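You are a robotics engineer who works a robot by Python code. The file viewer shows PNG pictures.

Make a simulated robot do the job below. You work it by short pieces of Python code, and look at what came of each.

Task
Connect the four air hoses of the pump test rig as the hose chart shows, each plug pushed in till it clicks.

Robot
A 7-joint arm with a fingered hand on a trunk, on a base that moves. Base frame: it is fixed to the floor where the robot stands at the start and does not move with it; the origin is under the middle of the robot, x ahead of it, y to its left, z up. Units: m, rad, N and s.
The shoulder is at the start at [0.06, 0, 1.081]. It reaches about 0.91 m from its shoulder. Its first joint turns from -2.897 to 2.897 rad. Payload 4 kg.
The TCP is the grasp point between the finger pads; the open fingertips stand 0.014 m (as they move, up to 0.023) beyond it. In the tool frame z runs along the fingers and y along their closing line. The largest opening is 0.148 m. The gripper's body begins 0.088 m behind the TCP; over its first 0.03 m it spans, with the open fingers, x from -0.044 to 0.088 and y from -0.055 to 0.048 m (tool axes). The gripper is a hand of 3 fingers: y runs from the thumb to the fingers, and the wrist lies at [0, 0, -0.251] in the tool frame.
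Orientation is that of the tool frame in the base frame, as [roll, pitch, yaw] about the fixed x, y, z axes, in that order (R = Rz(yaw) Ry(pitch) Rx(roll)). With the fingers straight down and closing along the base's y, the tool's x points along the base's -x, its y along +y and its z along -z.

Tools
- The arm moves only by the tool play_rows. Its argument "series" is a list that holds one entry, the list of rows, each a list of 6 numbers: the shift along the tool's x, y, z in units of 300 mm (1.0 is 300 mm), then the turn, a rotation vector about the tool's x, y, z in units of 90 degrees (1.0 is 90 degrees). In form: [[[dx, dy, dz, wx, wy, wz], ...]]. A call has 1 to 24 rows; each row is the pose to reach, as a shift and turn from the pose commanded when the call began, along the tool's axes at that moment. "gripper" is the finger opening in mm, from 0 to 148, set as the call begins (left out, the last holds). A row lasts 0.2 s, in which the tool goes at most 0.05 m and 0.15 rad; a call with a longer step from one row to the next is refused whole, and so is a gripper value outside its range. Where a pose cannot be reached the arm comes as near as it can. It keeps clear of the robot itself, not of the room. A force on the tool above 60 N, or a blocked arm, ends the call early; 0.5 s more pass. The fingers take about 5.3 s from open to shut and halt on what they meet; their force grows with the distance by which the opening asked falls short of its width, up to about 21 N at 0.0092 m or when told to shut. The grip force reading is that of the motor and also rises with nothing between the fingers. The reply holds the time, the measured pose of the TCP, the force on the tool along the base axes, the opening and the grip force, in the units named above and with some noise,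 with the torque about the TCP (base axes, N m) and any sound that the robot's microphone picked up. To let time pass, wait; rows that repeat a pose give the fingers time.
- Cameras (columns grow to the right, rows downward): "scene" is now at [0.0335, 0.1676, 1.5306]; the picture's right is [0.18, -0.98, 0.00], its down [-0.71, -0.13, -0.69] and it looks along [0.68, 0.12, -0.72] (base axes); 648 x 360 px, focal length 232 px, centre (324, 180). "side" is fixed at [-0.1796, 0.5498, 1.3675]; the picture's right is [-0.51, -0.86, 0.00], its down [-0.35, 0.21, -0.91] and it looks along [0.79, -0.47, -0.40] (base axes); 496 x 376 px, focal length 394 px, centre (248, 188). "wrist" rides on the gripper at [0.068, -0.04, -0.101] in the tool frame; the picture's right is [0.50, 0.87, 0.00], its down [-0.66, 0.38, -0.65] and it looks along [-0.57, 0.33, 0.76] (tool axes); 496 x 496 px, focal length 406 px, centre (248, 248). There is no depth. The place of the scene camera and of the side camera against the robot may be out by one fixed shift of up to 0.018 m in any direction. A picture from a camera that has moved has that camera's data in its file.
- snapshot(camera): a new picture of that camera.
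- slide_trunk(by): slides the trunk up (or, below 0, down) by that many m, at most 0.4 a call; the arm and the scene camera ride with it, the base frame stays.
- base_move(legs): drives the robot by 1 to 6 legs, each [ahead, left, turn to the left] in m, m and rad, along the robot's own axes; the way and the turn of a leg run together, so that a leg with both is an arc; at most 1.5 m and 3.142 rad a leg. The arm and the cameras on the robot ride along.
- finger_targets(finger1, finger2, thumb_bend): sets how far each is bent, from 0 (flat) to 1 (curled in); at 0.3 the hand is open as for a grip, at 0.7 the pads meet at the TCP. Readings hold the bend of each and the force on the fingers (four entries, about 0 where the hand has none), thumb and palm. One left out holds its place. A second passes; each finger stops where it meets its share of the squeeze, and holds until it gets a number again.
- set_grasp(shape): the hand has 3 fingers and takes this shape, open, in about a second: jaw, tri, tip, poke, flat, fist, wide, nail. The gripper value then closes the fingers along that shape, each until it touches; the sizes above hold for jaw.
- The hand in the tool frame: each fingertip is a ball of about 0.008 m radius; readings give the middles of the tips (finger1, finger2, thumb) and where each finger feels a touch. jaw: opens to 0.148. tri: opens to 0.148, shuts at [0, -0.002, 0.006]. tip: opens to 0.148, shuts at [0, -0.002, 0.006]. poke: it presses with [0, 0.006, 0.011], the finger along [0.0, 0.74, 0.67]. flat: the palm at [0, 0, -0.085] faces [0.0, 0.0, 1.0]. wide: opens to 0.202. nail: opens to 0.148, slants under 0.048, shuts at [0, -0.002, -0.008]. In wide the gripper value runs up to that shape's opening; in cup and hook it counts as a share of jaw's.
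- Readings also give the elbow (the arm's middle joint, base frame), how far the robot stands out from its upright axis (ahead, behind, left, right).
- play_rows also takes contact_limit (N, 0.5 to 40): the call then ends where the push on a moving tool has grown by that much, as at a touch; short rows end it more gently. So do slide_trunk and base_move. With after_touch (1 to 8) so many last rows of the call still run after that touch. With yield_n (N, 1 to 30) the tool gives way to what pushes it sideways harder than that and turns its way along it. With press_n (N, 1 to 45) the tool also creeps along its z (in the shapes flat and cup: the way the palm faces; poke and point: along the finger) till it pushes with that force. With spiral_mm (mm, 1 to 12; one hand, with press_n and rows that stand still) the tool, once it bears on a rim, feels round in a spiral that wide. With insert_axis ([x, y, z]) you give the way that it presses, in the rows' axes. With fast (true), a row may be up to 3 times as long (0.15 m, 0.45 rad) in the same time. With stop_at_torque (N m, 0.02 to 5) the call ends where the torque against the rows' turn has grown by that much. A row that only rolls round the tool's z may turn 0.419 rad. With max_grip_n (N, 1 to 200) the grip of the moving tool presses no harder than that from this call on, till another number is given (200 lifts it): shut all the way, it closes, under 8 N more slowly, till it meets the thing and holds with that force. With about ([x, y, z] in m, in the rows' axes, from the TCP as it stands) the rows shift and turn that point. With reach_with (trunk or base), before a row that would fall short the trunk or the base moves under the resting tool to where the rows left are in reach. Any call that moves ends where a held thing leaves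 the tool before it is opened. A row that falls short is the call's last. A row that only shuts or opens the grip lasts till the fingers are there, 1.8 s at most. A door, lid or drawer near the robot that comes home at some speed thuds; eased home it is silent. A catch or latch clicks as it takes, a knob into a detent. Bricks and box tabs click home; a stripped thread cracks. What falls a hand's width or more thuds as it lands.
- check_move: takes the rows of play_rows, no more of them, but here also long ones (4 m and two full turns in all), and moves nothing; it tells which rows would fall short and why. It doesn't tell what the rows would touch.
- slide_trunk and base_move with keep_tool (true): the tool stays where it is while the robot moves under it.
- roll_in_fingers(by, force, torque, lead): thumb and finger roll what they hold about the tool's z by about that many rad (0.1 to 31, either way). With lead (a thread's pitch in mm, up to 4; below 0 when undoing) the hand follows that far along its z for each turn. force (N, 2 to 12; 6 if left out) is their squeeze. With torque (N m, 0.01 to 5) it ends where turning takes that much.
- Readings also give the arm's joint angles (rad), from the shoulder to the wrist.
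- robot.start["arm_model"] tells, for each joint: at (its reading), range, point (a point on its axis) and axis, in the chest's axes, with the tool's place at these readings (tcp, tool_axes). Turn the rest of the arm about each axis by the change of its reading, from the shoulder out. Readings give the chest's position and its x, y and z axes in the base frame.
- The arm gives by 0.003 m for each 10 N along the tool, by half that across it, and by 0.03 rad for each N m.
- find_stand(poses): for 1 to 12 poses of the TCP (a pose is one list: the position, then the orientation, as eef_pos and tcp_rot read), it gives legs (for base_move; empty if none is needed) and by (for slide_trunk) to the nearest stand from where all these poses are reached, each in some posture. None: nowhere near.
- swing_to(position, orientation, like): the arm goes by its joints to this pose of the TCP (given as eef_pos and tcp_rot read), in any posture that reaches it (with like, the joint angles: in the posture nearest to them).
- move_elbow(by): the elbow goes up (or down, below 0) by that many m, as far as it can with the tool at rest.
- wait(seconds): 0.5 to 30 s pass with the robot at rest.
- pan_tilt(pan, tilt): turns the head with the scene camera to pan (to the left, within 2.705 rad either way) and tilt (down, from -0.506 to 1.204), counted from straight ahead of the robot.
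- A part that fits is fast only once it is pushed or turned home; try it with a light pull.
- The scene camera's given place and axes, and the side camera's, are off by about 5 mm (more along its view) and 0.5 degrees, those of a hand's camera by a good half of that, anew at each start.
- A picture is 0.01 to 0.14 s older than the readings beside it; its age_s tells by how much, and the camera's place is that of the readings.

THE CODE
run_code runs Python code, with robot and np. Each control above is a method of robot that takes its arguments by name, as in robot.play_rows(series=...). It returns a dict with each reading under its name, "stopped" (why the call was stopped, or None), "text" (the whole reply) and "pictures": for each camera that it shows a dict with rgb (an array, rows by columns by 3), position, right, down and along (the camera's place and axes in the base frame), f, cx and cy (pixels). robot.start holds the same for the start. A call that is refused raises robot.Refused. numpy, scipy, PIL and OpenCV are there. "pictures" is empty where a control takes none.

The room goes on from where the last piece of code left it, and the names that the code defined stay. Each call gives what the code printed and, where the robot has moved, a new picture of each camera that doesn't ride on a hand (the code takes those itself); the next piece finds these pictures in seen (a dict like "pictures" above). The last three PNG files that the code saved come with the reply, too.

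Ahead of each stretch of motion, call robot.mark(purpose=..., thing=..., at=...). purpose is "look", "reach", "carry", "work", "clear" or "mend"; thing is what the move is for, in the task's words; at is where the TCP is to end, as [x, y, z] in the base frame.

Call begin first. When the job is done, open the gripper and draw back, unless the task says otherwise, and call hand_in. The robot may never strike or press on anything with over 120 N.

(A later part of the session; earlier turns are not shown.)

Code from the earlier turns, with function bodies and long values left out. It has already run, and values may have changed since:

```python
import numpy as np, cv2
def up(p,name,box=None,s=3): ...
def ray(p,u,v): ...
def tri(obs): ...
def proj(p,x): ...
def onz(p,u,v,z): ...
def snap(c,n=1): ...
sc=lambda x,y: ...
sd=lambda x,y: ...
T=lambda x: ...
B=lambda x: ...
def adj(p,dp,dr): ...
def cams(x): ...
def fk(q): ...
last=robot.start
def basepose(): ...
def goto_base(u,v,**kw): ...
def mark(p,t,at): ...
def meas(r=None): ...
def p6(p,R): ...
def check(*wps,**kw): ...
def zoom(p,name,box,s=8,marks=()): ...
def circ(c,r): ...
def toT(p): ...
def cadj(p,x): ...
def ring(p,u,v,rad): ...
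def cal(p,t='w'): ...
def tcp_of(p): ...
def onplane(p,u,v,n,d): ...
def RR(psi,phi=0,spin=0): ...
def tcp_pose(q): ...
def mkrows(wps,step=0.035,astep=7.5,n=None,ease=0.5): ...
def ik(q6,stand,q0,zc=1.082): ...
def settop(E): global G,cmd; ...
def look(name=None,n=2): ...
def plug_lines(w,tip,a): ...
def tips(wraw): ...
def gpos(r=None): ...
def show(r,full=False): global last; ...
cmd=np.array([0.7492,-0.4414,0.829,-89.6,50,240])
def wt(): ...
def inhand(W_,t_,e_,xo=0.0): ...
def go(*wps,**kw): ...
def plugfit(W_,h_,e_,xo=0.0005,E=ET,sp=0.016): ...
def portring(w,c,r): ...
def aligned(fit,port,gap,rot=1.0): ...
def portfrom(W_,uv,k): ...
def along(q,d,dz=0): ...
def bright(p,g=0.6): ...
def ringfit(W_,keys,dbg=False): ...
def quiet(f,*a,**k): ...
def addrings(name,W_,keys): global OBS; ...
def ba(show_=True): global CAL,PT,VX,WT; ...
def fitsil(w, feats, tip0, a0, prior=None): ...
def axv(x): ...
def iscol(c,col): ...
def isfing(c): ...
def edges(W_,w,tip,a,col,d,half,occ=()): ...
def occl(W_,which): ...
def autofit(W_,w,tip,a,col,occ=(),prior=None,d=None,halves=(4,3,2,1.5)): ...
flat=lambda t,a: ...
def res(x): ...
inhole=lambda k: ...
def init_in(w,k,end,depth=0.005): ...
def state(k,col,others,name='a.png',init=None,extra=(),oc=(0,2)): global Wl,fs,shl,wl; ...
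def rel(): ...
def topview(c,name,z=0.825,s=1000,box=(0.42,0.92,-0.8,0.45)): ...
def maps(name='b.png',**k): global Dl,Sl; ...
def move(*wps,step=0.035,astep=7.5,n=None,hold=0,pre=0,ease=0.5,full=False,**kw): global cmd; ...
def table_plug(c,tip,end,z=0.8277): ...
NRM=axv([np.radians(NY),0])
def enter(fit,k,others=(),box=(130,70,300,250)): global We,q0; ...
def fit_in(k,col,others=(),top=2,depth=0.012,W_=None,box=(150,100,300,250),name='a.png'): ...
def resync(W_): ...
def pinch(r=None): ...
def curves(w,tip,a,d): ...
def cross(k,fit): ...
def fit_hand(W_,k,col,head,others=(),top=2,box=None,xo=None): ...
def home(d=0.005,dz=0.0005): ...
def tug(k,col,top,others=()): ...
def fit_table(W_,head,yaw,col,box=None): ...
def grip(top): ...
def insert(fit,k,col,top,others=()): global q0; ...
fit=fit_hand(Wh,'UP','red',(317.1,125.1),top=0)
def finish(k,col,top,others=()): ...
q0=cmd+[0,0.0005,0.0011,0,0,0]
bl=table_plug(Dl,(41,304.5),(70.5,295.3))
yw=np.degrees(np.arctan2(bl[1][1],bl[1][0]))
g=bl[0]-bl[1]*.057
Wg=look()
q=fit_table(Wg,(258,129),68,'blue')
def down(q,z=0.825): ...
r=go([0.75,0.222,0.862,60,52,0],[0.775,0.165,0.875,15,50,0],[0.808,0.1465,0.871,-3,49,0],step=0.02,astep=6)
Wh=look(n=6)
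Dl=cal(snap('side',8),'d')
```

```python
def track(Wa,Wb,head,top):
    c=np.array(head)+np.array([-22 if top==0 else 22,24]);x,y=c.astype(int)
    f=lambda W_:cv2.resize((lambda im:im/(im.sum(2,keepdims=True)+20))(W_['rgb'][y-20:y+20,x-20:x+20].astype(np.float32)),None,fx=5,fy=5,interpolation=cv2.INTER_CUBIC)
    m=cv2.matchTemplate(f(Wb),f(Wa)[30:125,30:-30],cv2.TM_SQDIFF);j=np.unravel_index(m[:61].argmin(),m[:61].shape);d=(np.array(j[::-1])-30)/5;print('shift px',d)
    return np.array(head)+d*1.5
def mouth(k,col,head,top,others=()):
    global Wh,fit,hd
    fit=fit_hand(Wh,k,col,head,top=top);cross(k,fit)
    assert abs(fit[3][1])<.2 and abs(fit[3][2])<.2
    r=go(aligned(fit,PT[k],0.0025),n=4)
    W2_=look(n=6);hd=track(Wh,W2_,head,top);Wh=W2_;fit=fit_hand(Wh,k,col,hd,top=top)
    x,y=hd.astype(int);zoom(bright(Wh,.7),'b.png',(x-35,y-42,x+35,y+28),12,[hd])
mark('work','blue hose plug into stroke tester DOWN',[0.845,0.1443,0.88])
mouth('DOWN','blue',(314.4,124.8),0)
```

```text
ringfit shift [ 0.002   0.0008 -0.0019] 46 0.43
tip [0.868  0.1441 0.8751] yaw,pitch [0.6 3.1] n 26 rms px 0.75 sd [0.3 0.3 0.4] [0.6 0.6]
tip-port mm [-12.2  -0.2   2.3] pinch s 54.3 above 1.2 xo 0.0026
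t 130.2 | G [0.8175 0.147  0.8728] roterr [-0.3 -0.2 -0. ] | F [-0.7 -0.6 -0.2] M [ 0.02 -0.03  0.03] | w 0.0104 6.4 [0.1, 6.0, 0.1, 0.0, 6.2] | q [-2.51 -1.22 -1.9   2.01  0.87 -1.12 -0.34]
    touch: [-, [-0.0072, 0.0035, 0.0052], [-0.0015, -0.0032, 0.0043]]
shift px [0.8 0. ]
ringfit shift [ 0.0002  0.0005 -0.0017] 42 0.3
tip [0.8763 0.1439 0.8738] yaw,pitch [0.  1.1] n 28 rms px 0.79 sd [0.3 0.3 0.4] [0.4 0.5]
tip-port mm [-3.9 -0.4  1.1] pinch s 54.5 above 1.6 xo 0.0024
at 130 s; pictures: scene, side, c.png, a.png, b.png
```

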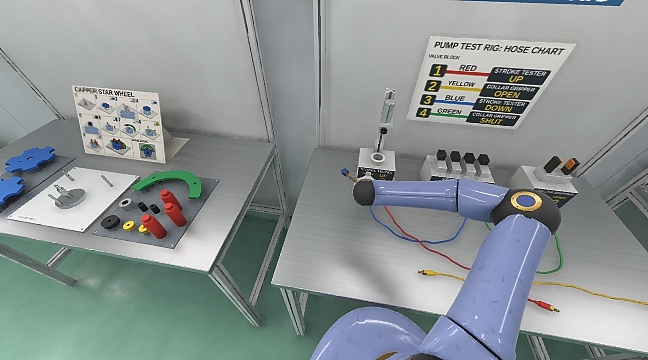

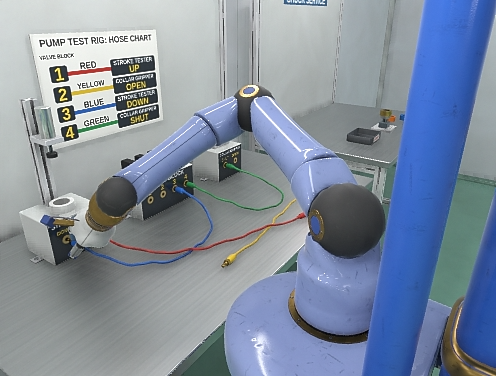

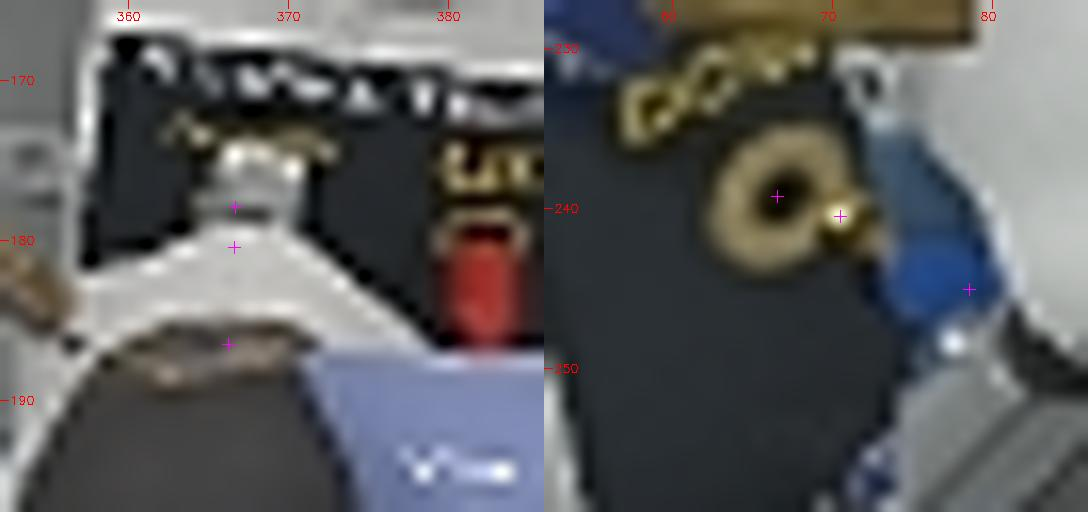

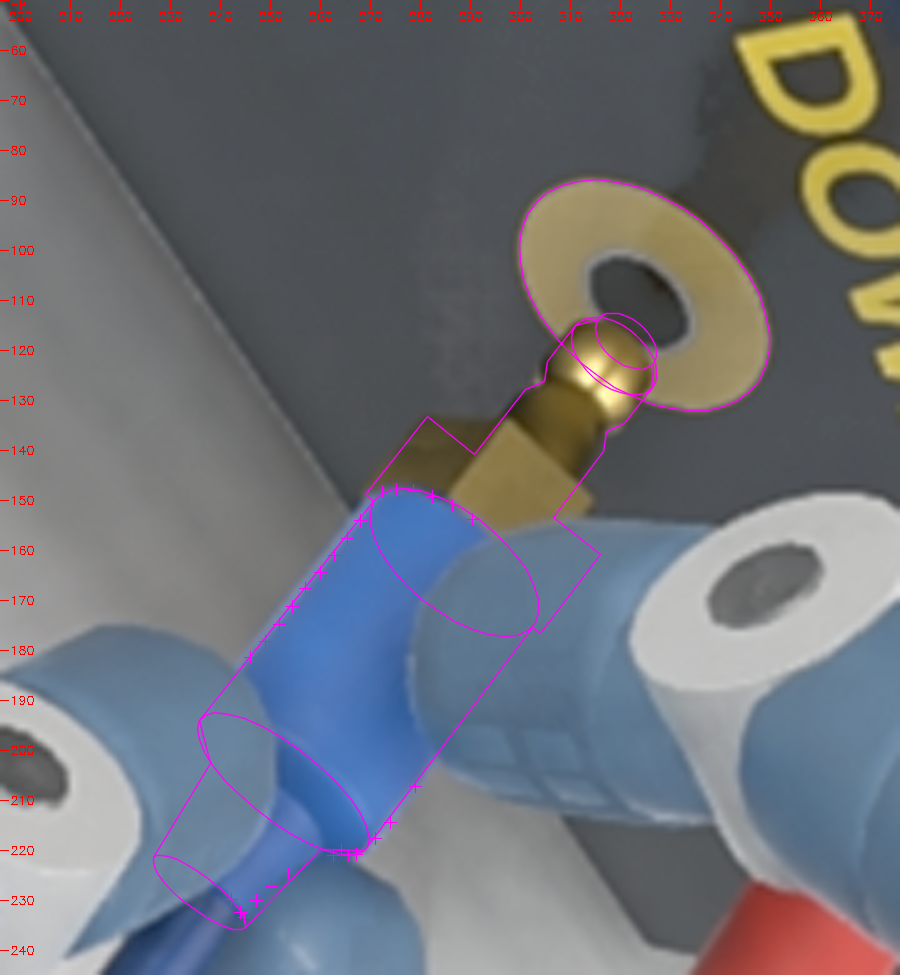

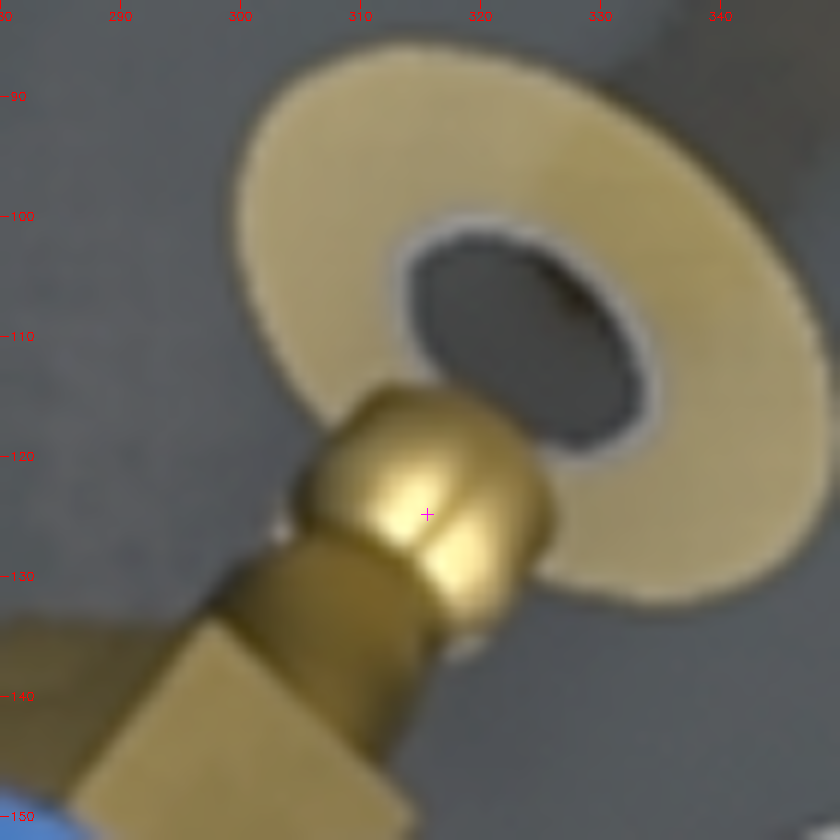

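```python
def insert(fit,k,col,top,others=(),bias=(0,0.0004,0.0007)):
    global q0
    q0=aligned(fit,PT[k]+bias,0.0,0);print(q0-cmd);off=gpos()-cmd[:3]
    assert np.linalg.norm((q0-cmd)[1:3])<0.0035
    r=move(along(q0,-0.001),along(q0,0.005),step=0.002,ease=0,contact_limit=4);d=(gpos()-off-q0[:3])@NRM;print('in',d)
    if d<0.0028 or T(r['force'])[0]<-3.5 or (r['stopped'] and d<0.0038):
        x,y=hd.astype(int);zoom(bright(look(n=5),.7),'b.png',(x-35,y-42,x+35,y+28),12);return False
    return finish(k,col,top,others)
print(insert(fit,'DOWN','blue',0))
```

```text
[ 0.0039  0.0008 -0.0004  0.      0.      0.    ]
t 131.7 | G [0.8255 0.1481 0.8698] roterr [-0.3 -0.2 -0. ] | F [-1.5  0.1 -0.4] M [-0.    0.02  0.01] | w 0.0104 5.8 [0.1, 6.2, 0.0, 0.1, 6.4] | q [-2.53 -1.23 -1.91  1.98  0.87 -1.1  -0.36]
    touch: [-, [-0.0072, 0.0039, 0.0056], [-0.0022, -0.0036, 0.0051]]
in 0.004059379874486387
t 133.2 | G [0.8341 0.1498 0.8722] roterr [-0.4  0.1  0. ] | F [-10.1   0.5  -0.8] M [0.02 0.07 0.04] | w 0.0105 8.7 [0.0, 8.0, 0.0, 0.1, 9.0] | q [-2.54 -1.23 -1.91  1.94  0.9  -1.08 -0.39]
    mean force: [-9.04, -4.11, -0.13]
    touch: [-, [-0.0069, 0.004, 0.0057], [-0.0008, -0.003, 0.0066]]
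[-9.9304  0.0302 -0.13  ]
t 134.3 | G [0.8356 0.1483 0.8736] roterr [-0.3  0.3  0.1] | F [-18.2  -0.4  -0.9] M [0.01 0.14 0.03] | w 0.011 11.2 [0.1, 8.8, 0.0, 0.1, 13.5] | q [-2.54 -1.23 -1.91  1.93  0.91 -1.08 -0.4 ]
    mean force: [-15.9, -8.39, -0.99]
    touch: [-, [-0.0071, 0.0045, 0.0047], [-0.0002, -0.0037, 0.0069]]
went [0.021  0.0001 0.0012] [-17.9499  -1.0025  -0.99  ] [0.8399 0.1459 0.8784]
False
at 134 s; pictures: scene, side, b.png
```

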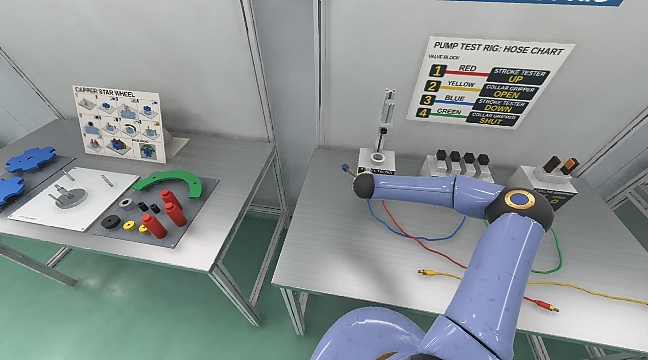

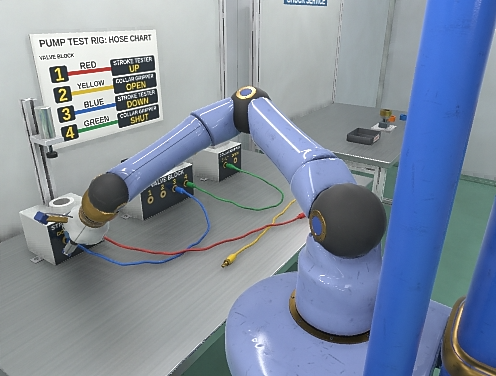

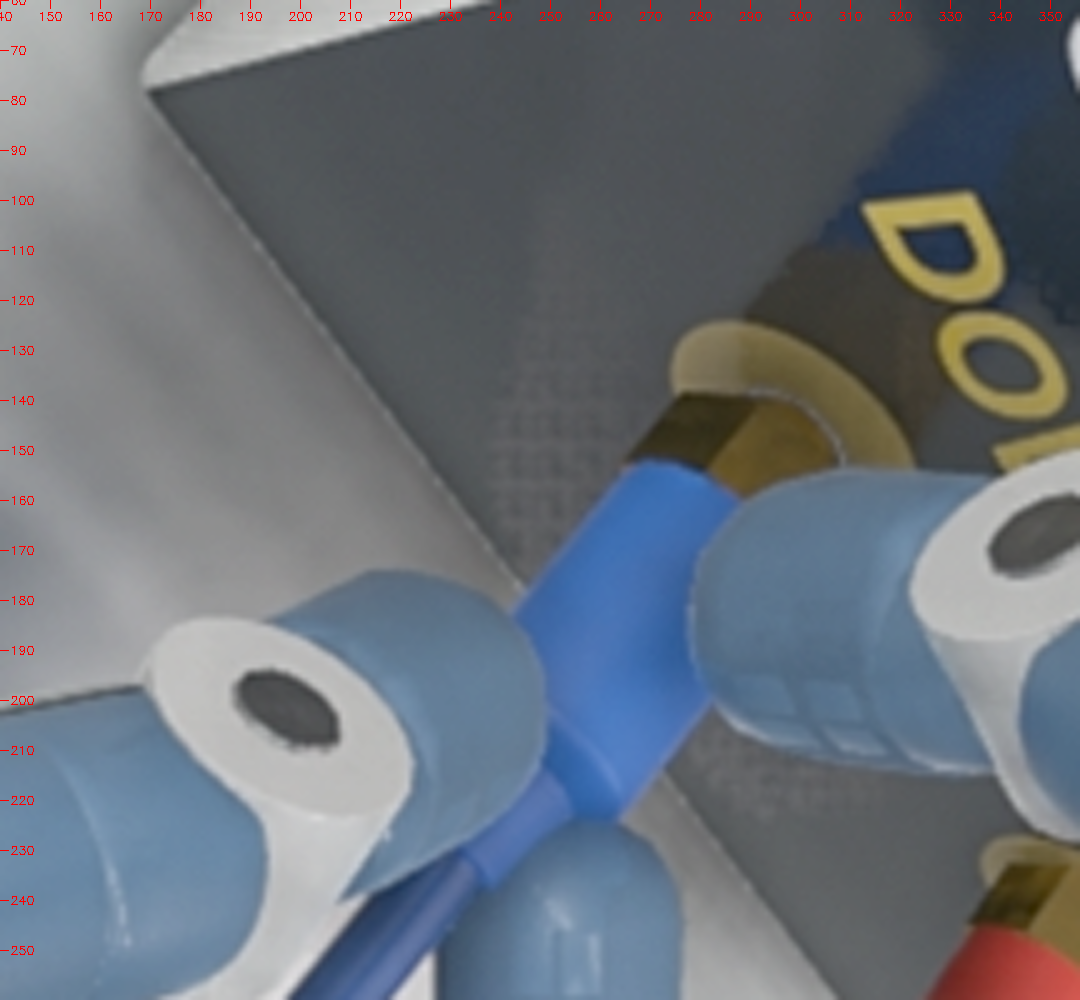

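```python
r=move(along(cmd,0.0015,-0.0015)+[0,-0.0012,0,0,0,0],n=2,ease=0,hold=2);print(T(r['mean force']))
if 'snap' in r['text']: tug('DOWN','blue',0)
else: fit_in('DOWN','blue',top=0,box=(196,90,346,240))
```

```text
t 135.2 | G [0.8376 0.1472 0.8717] roterr [-0.2  0.2  0.1] | F [-11.7   0.2   0.3] M [0.05 0.03 0.05] | w 0.011 10.6 [0.0, 7.5, 0.0, 0.1, 12.3] | q [-2.54 -1.23 -1.92  1.92  0.9  -1.07 -0.4 ]
    mean force: [-10.8, -4.55, 0.35]
    touch: [-, [-0.0068, 0.0033, 0.0056], [0.0004, -0.0049, 0.0074]]
    heard: snap
[-11.7137   0.3635   0.35  ]
t 136.8 | G [0.8359 0.1475 0.8722] roterr [-0.4 -0.2  0.2] | F [ 6.5  1.1 -0.5] M [ 0.02 -0.06  0.07] | w 0.0093 6.6 [0.1, 6.3, 0.0, 0.0, 7.6] | q [-2.53 -1.23 -1.92  1.95  0.88 -1.08 -0.38]
    mean force: [5.17, 3.53, -0.17]
    touch: [-, [-0.0069, 0.0042, 0.0053], [-0.0025, -0.0009, 0.0062]]
pull [ 6.1706  1.055  -0.17  ]
tip [0.8957 0.1453 0.8722] yaw,pitch [ 1.1 -2.7] n 21 rms px 0.46 sd [0.2 0.4 0.6] [0.7 0.9]
tip-port mm [15.4  0.9 -0.5] pinch s 55.3 above 0.0 centres above 0.4 sh [ 0.0012  0.0013 -0.0006]
at 137 s; pictures: scene, side, a.png
```

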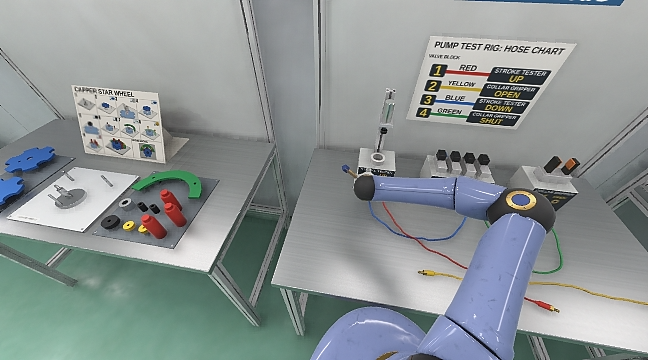

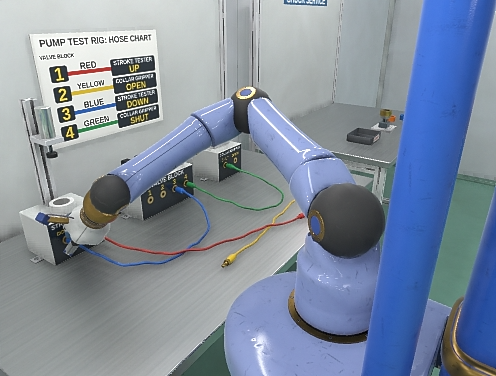

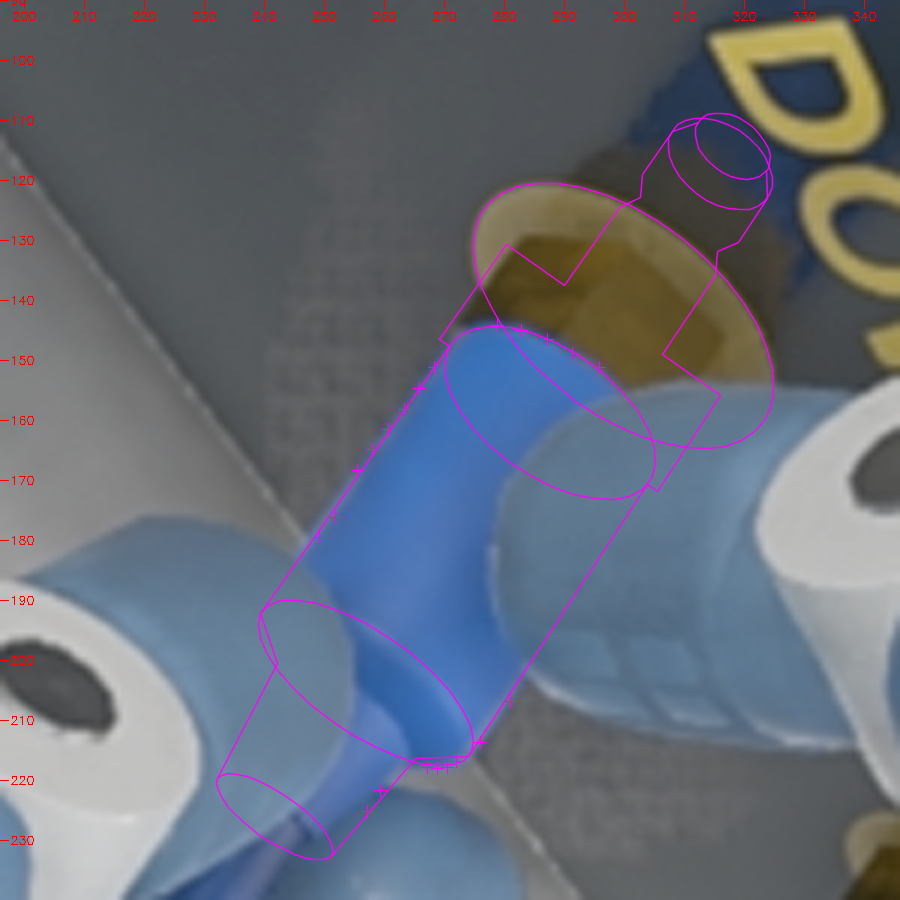

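```python
Sl=cal(snap('scene',8),'s');topview(Sl,'a.png',z=0.827,s=4000,box=(0.45,0.62,-0.48,-0.2))
mark('clear','blue hose plug',[0.78,0.12,0.935])
r=go(cmd+[-0.012,0,0.025,0,0,0],[0.78,0.12,0.925,-8,47,0],step=0.02,pre=2,gripper=24,ease=0.2)
resync(look())
check([0.62,-0.2,0.925,-65,49,0],[0.53,-0.345,0.885,-95,50,0],[0.522,-0.365,0.853,-97,50,0])
maps()
```

```text
t 138.9 | G [0.7804 0.1197 0.9241] roterr [-0.5 -0.  -0.2] | F [ 0.4 -0.1  0.5] M [ 0.01 -0.02 -0.01] | w 0.0238 0.1 [0.0, 0.1, 0.0, 0.0, 0.0] | q [-2.4  -1.09 -1.78  2.16  0.99 -1.2  -0.29]
resync [ 0.0004 -0.0001 -0.001 ]
every row is in reach
fingertips at the last pose, as now bent (base frame): [[0.63, -0.132, 0.878], [0.608, -0.119, 0.855], [0.641, -0.109, 0.856]]
at 139 s; pictures: scene, side, a.png, b.png
```

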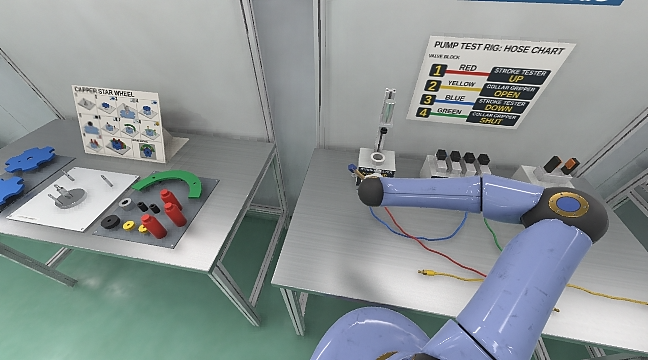

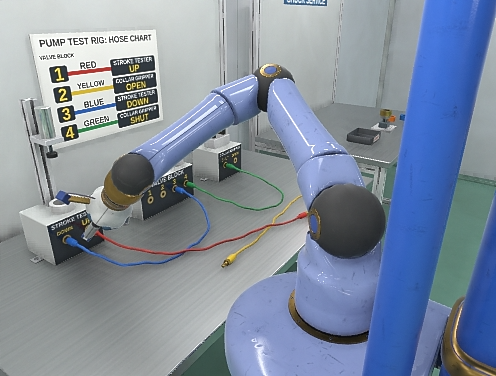

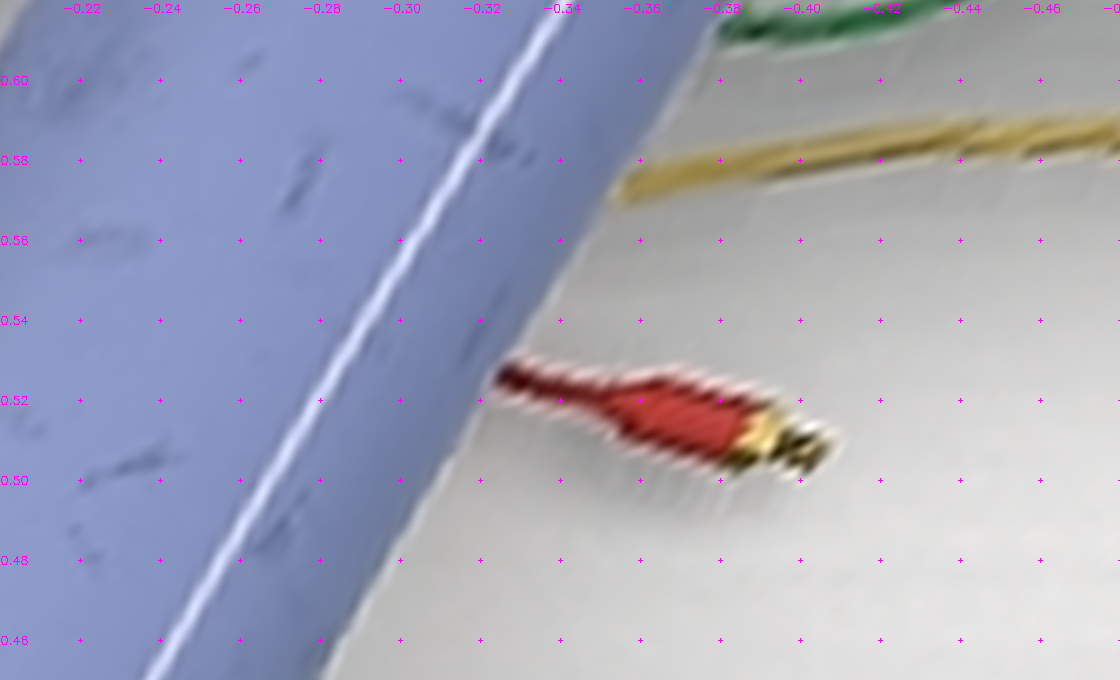

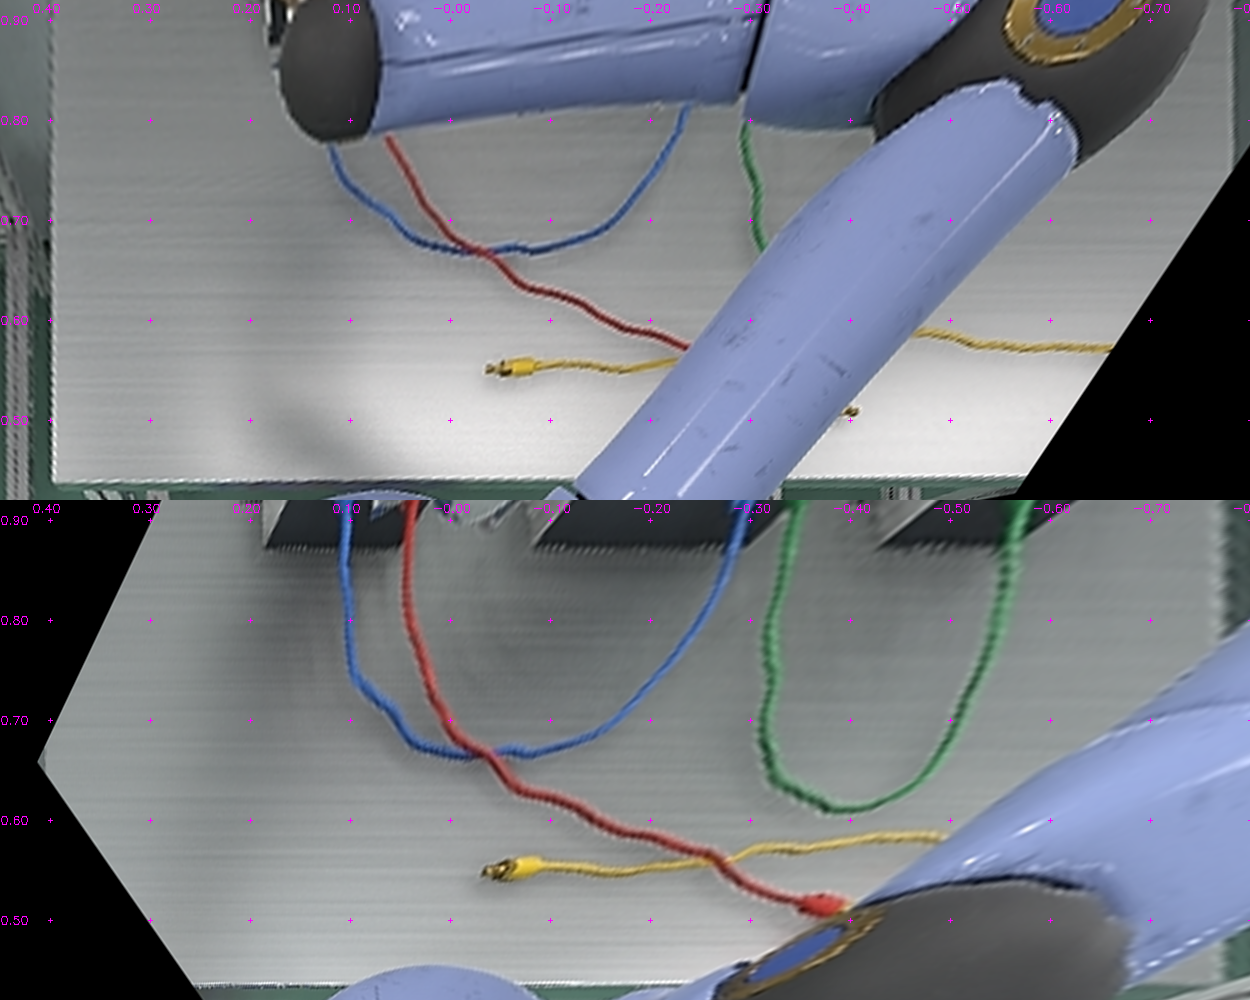

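```python
mark('reach','red hose plug',[0.519,-0.353,0.838])
r=go([0.62,-0.19,0.925,-68,49,0],[0.527,-0.333,0.885,-100,51,0],[0.519,-0.351,0.853,-103,51,0],step=0.03,gripper=17)
Wg=look();zoom(Wg,'b.png',(146,80,326,250),5,plug_lines(cal(Wg),np.array([0.507,-0.407,.8277]),axv([np.radians(-103),0])))
```

```text
t 143.2 | G [ 0.5179 -0.3502  0.856 ] roterr [-0.1  0.2 -0.1] | F [-0.8  0.5 -0.6] M [0.07 0.01 0.01] | w 0.0178 0.1 [0.1, 0.1, 0.0, 0.0, 0.0] | q [-1.71 -1.13 -2.08  2.12  1.13 -1.62  0.41]
at 143 s; pictures: scene, side, b.png
```

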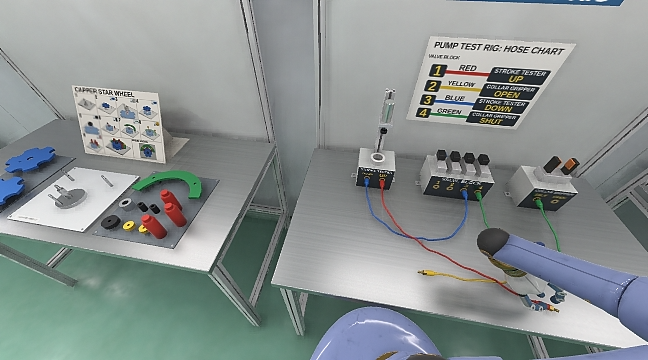

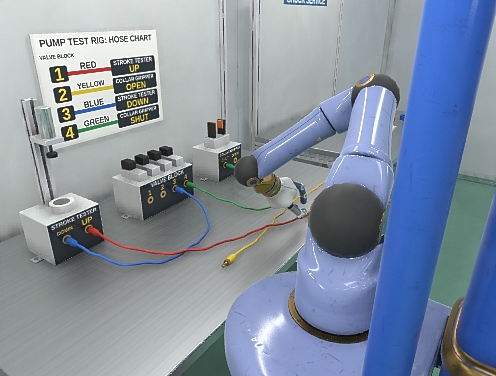

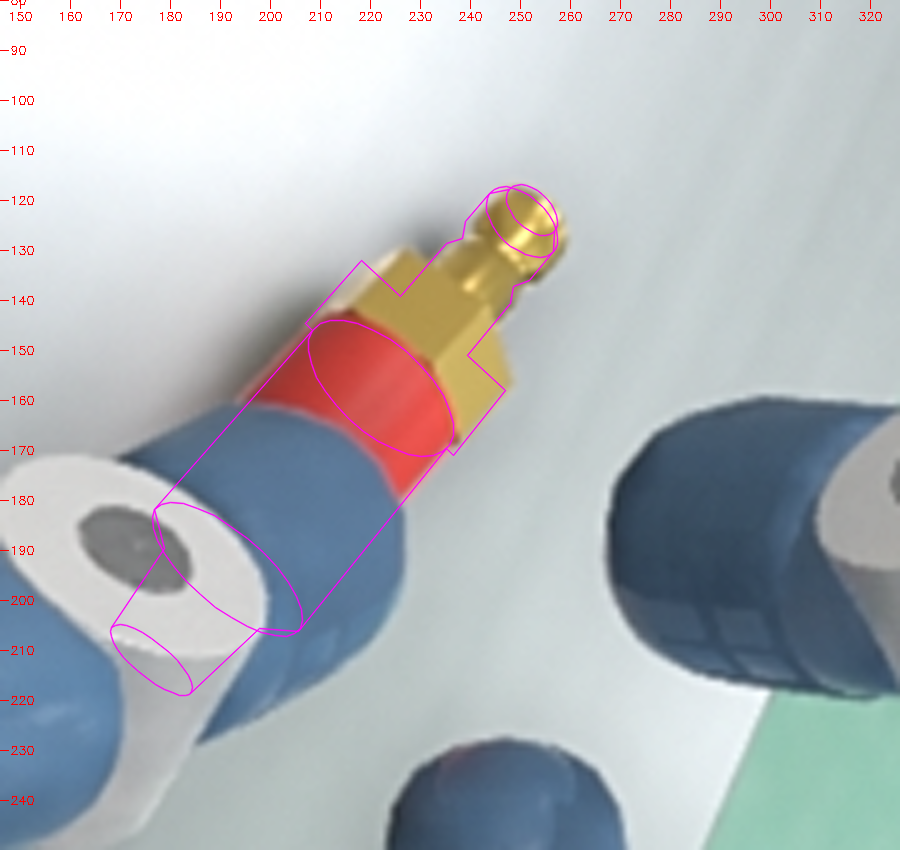

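```python
q=fit_table(Wg,(249.6,127.2),-106,'red')
assert np.linalg.norm(q[:2]-cmd[:2])<0.009 and abs(q[3]+105)<5
r=down(q,q[2]-0.0033);print(r['fingertips']);grip(0)
```

```text
tip [ 0.5069 -0.4075  0.8273] yaw,pitch [-104.6    0. ] n 15 rms px 0.35 sd [0.2 0.1 0.1] [0.5 0.1]
grasp [   0.5217   -0.3549    0.8257 -104.604    51.        0.    ]
t 145.3 | G [ 0.5213 -0.3541  0.827 ] roterr [-0.4 -0.   0.2] | F [ 2.  -0.4  6.6] M [-0.01 -0.03  0.02] | w 0.0168 0.1 [0.0, 1.2, 0.0, 0.0, 5.0] | q [-1.75 -1.2  -2.13  2.07  1.09 -1.62  0.45]
    touch: [-, [-0.0207, 0.0081, 0.0114], [-0.005, -0.0168, 0.0139]]
[[0.014, 0.0075, 0.0063], [-0.0141, 0.0087, 0.0059], [0.0, -0.0144, 0.0044]]
t 146.3 | G [ 0.519  -0.3539  0.8263] roterr [-0.2  0.1  0.2] | F [ 0.1 -0.2 -1.2] M [0.   0.01 0.01] | w 0.0106 6.4 [0.0, 6.5, 0.0, 0.0, 6.6] | q [-1.74 -1.2  -2.13  2.07  1.09 -1.62  0.45]
    mean force: [0.52, 0.32, 1.34]
    touch: [-, [-0.0074, 0.0044, 0.0058], [-0.0028, -0.0028, 0.0048]]
[[0.0182, 0.0097, 0.0059], [-0.0102, 0.0088, 0.0038], [0.0002, -0.0081, 0.0045]] [0.63, 0.68, 0.69]
at 146 s; pictures: scene, side, a.png, b.png
```

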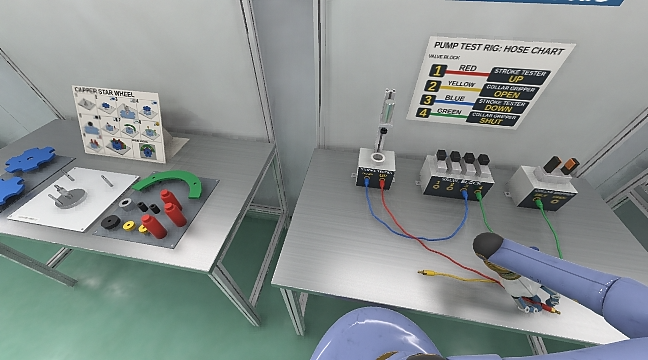

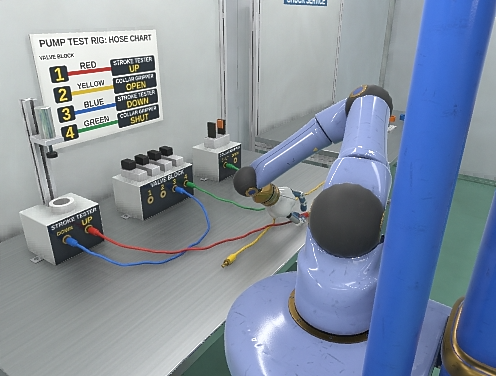

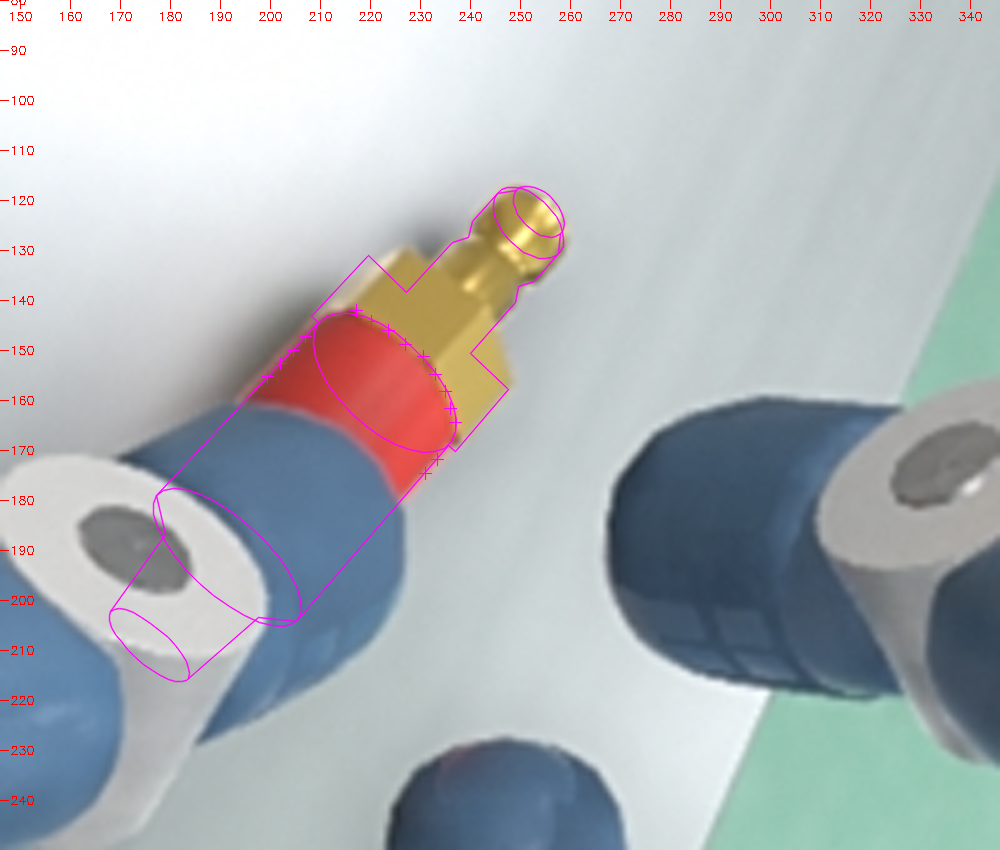

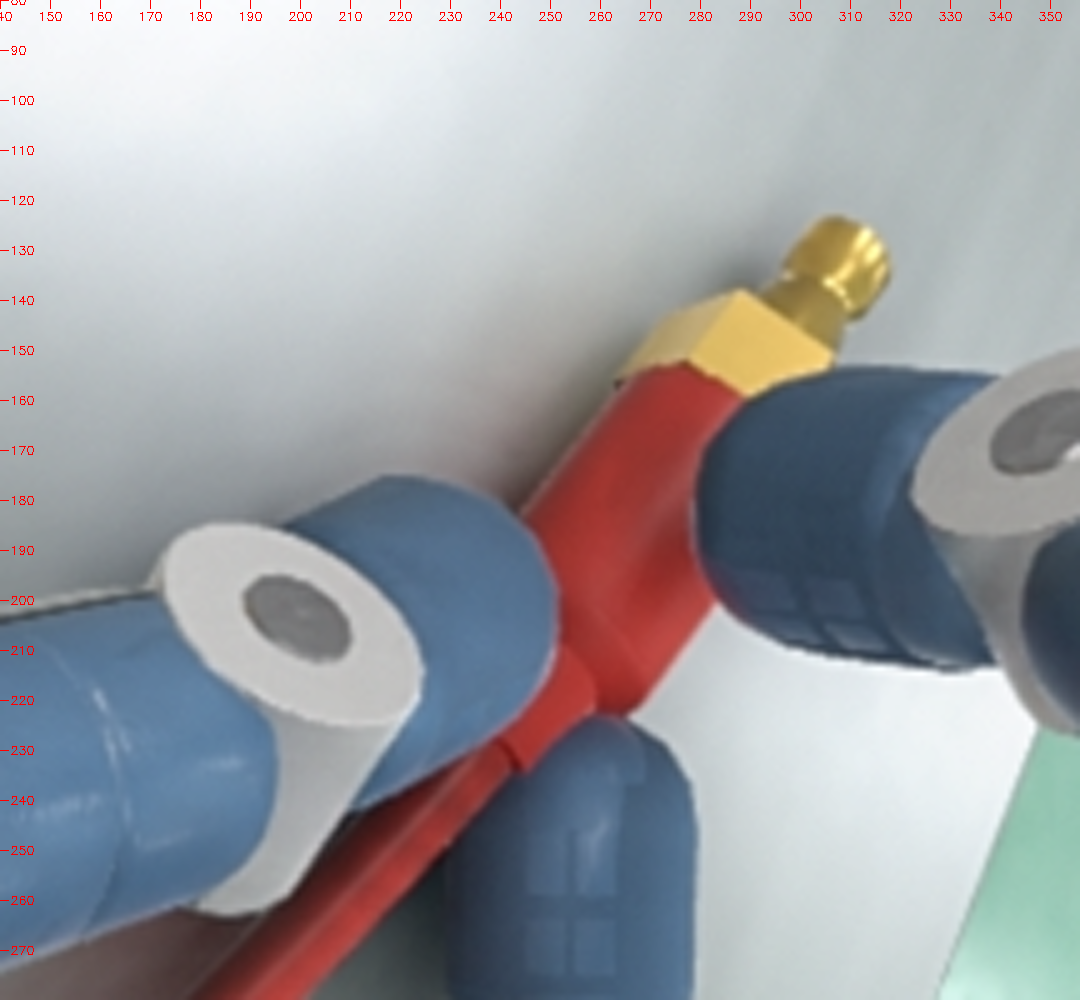

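```python
mark('carry','red hose plug to valve block port 1',[0.825,-0.1212,0.88])
r=go([0.535,-0.338,0.868,-98,51,0],[0.70,-0.27,0.915,-50,50,0],[0.785,-0.145,0.90,-10,49,0],[0.808,-0.119,0.870,-3,48,0],step=0.022,astep=6)
Wh=look(n=6);zoom(bright(Wh,.75),'a.png',(256,60,376,170),8);maps()
```

```text
t 150.8 | G [ 0.8074 -0.1176  0.8715] roterr [-0.3 -0.2 -0.2] | F [-0.5 -0.6  0. ] M [-0.02  0.04 -0.02] | w 0.0105 6.7 [0.1, 6.2, 0.0, 0.1, 6.4] | q [-1.9  -1.14 -2.    2.02  0.77 -0.56 -0.63]
    touch: [-, [-0.0071, 0.004, 0.0049], [-0.0035, -0.0029, 0.0054]]
at 151 s; pictures: scene, side, a.png, b.png
```

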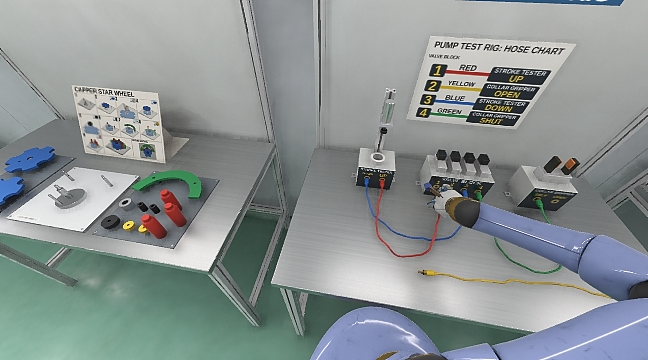

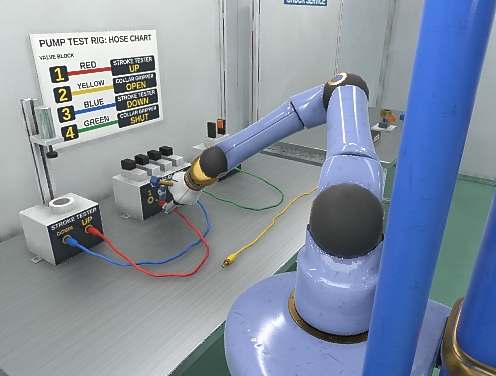

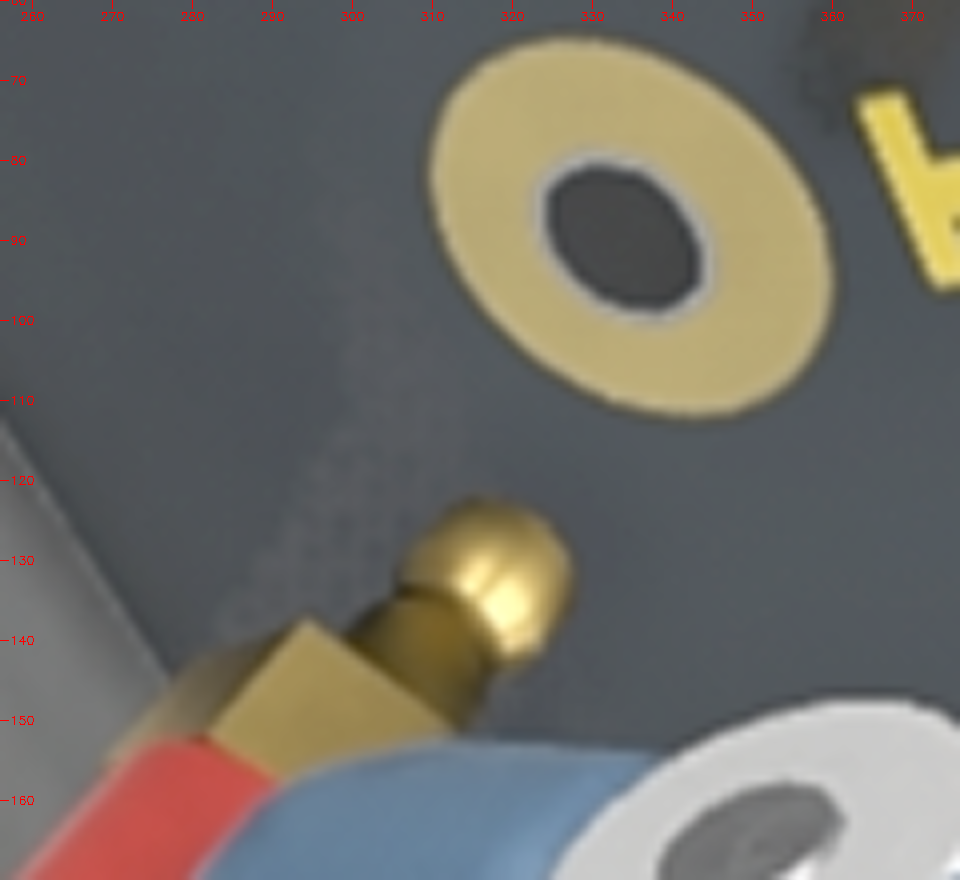

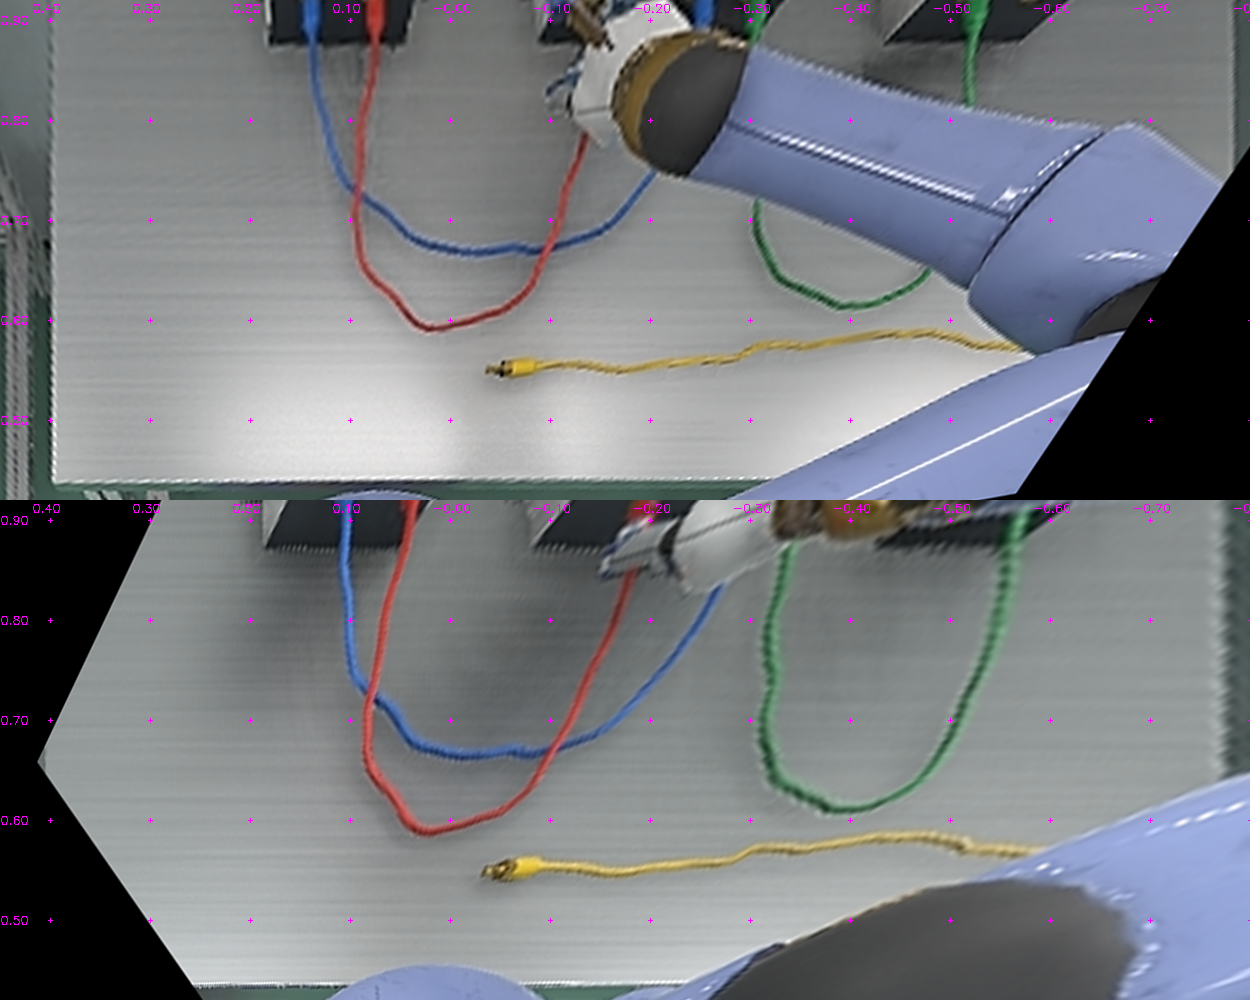

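```python
mark('work','red hose plug into valve block port 1',[0.845,-0.1212,0.88])
mouth('1','red',(316.5,132.9),0)
```

```text
ringfit shift [ 0.001  -0.0005 -0.0014] 48 0.28
tip [ 0.8643 -0.1253  0.8749] yaw,pitch [-3.5  1.7] n 27 rms px 0.77 sd [0.2 0.2 0.2] [0.2 0.3]
tip-port mm [-16.9  -4.1   2.2] pinch s 54.2 above 0.7 xo 0.0033
t 151.8 | G [ 0.8222 -0.1175  0.8724] roterr [-0.1 -0.  -0.1] | F [-0.1  0.2  0.3] M [-0.02 -0.    0.03] | w 0.0105 6.1 [0.0, 6.3, 0.0, 0.0, 6.4] | q [-1.96 -1.08 -2.07  1.94  0.91 -0.43 -0.74]
    touch: [-, [-0.0066, 0.0041, 0.0045], [-0.0027, -0.0024, 0.0055]]
shift px [ 0.2 -0.2]
ringfit shift [-0.0004 -0.0007 -0.0021] 43 0.39
tip [ 0.8784 -0.121   0.8728] yaw,pitch [0.5 0. ] n 25 rms px 0.91 sd [0.2 0.2 0.3] [0.3 0.5]
tip-port mm [-2.8  0.2  0.1] pinch s 53.6 above 1.1 xo 0.0033
at 152 s; pictures: scene, side, c.png, a.png, b.png
```

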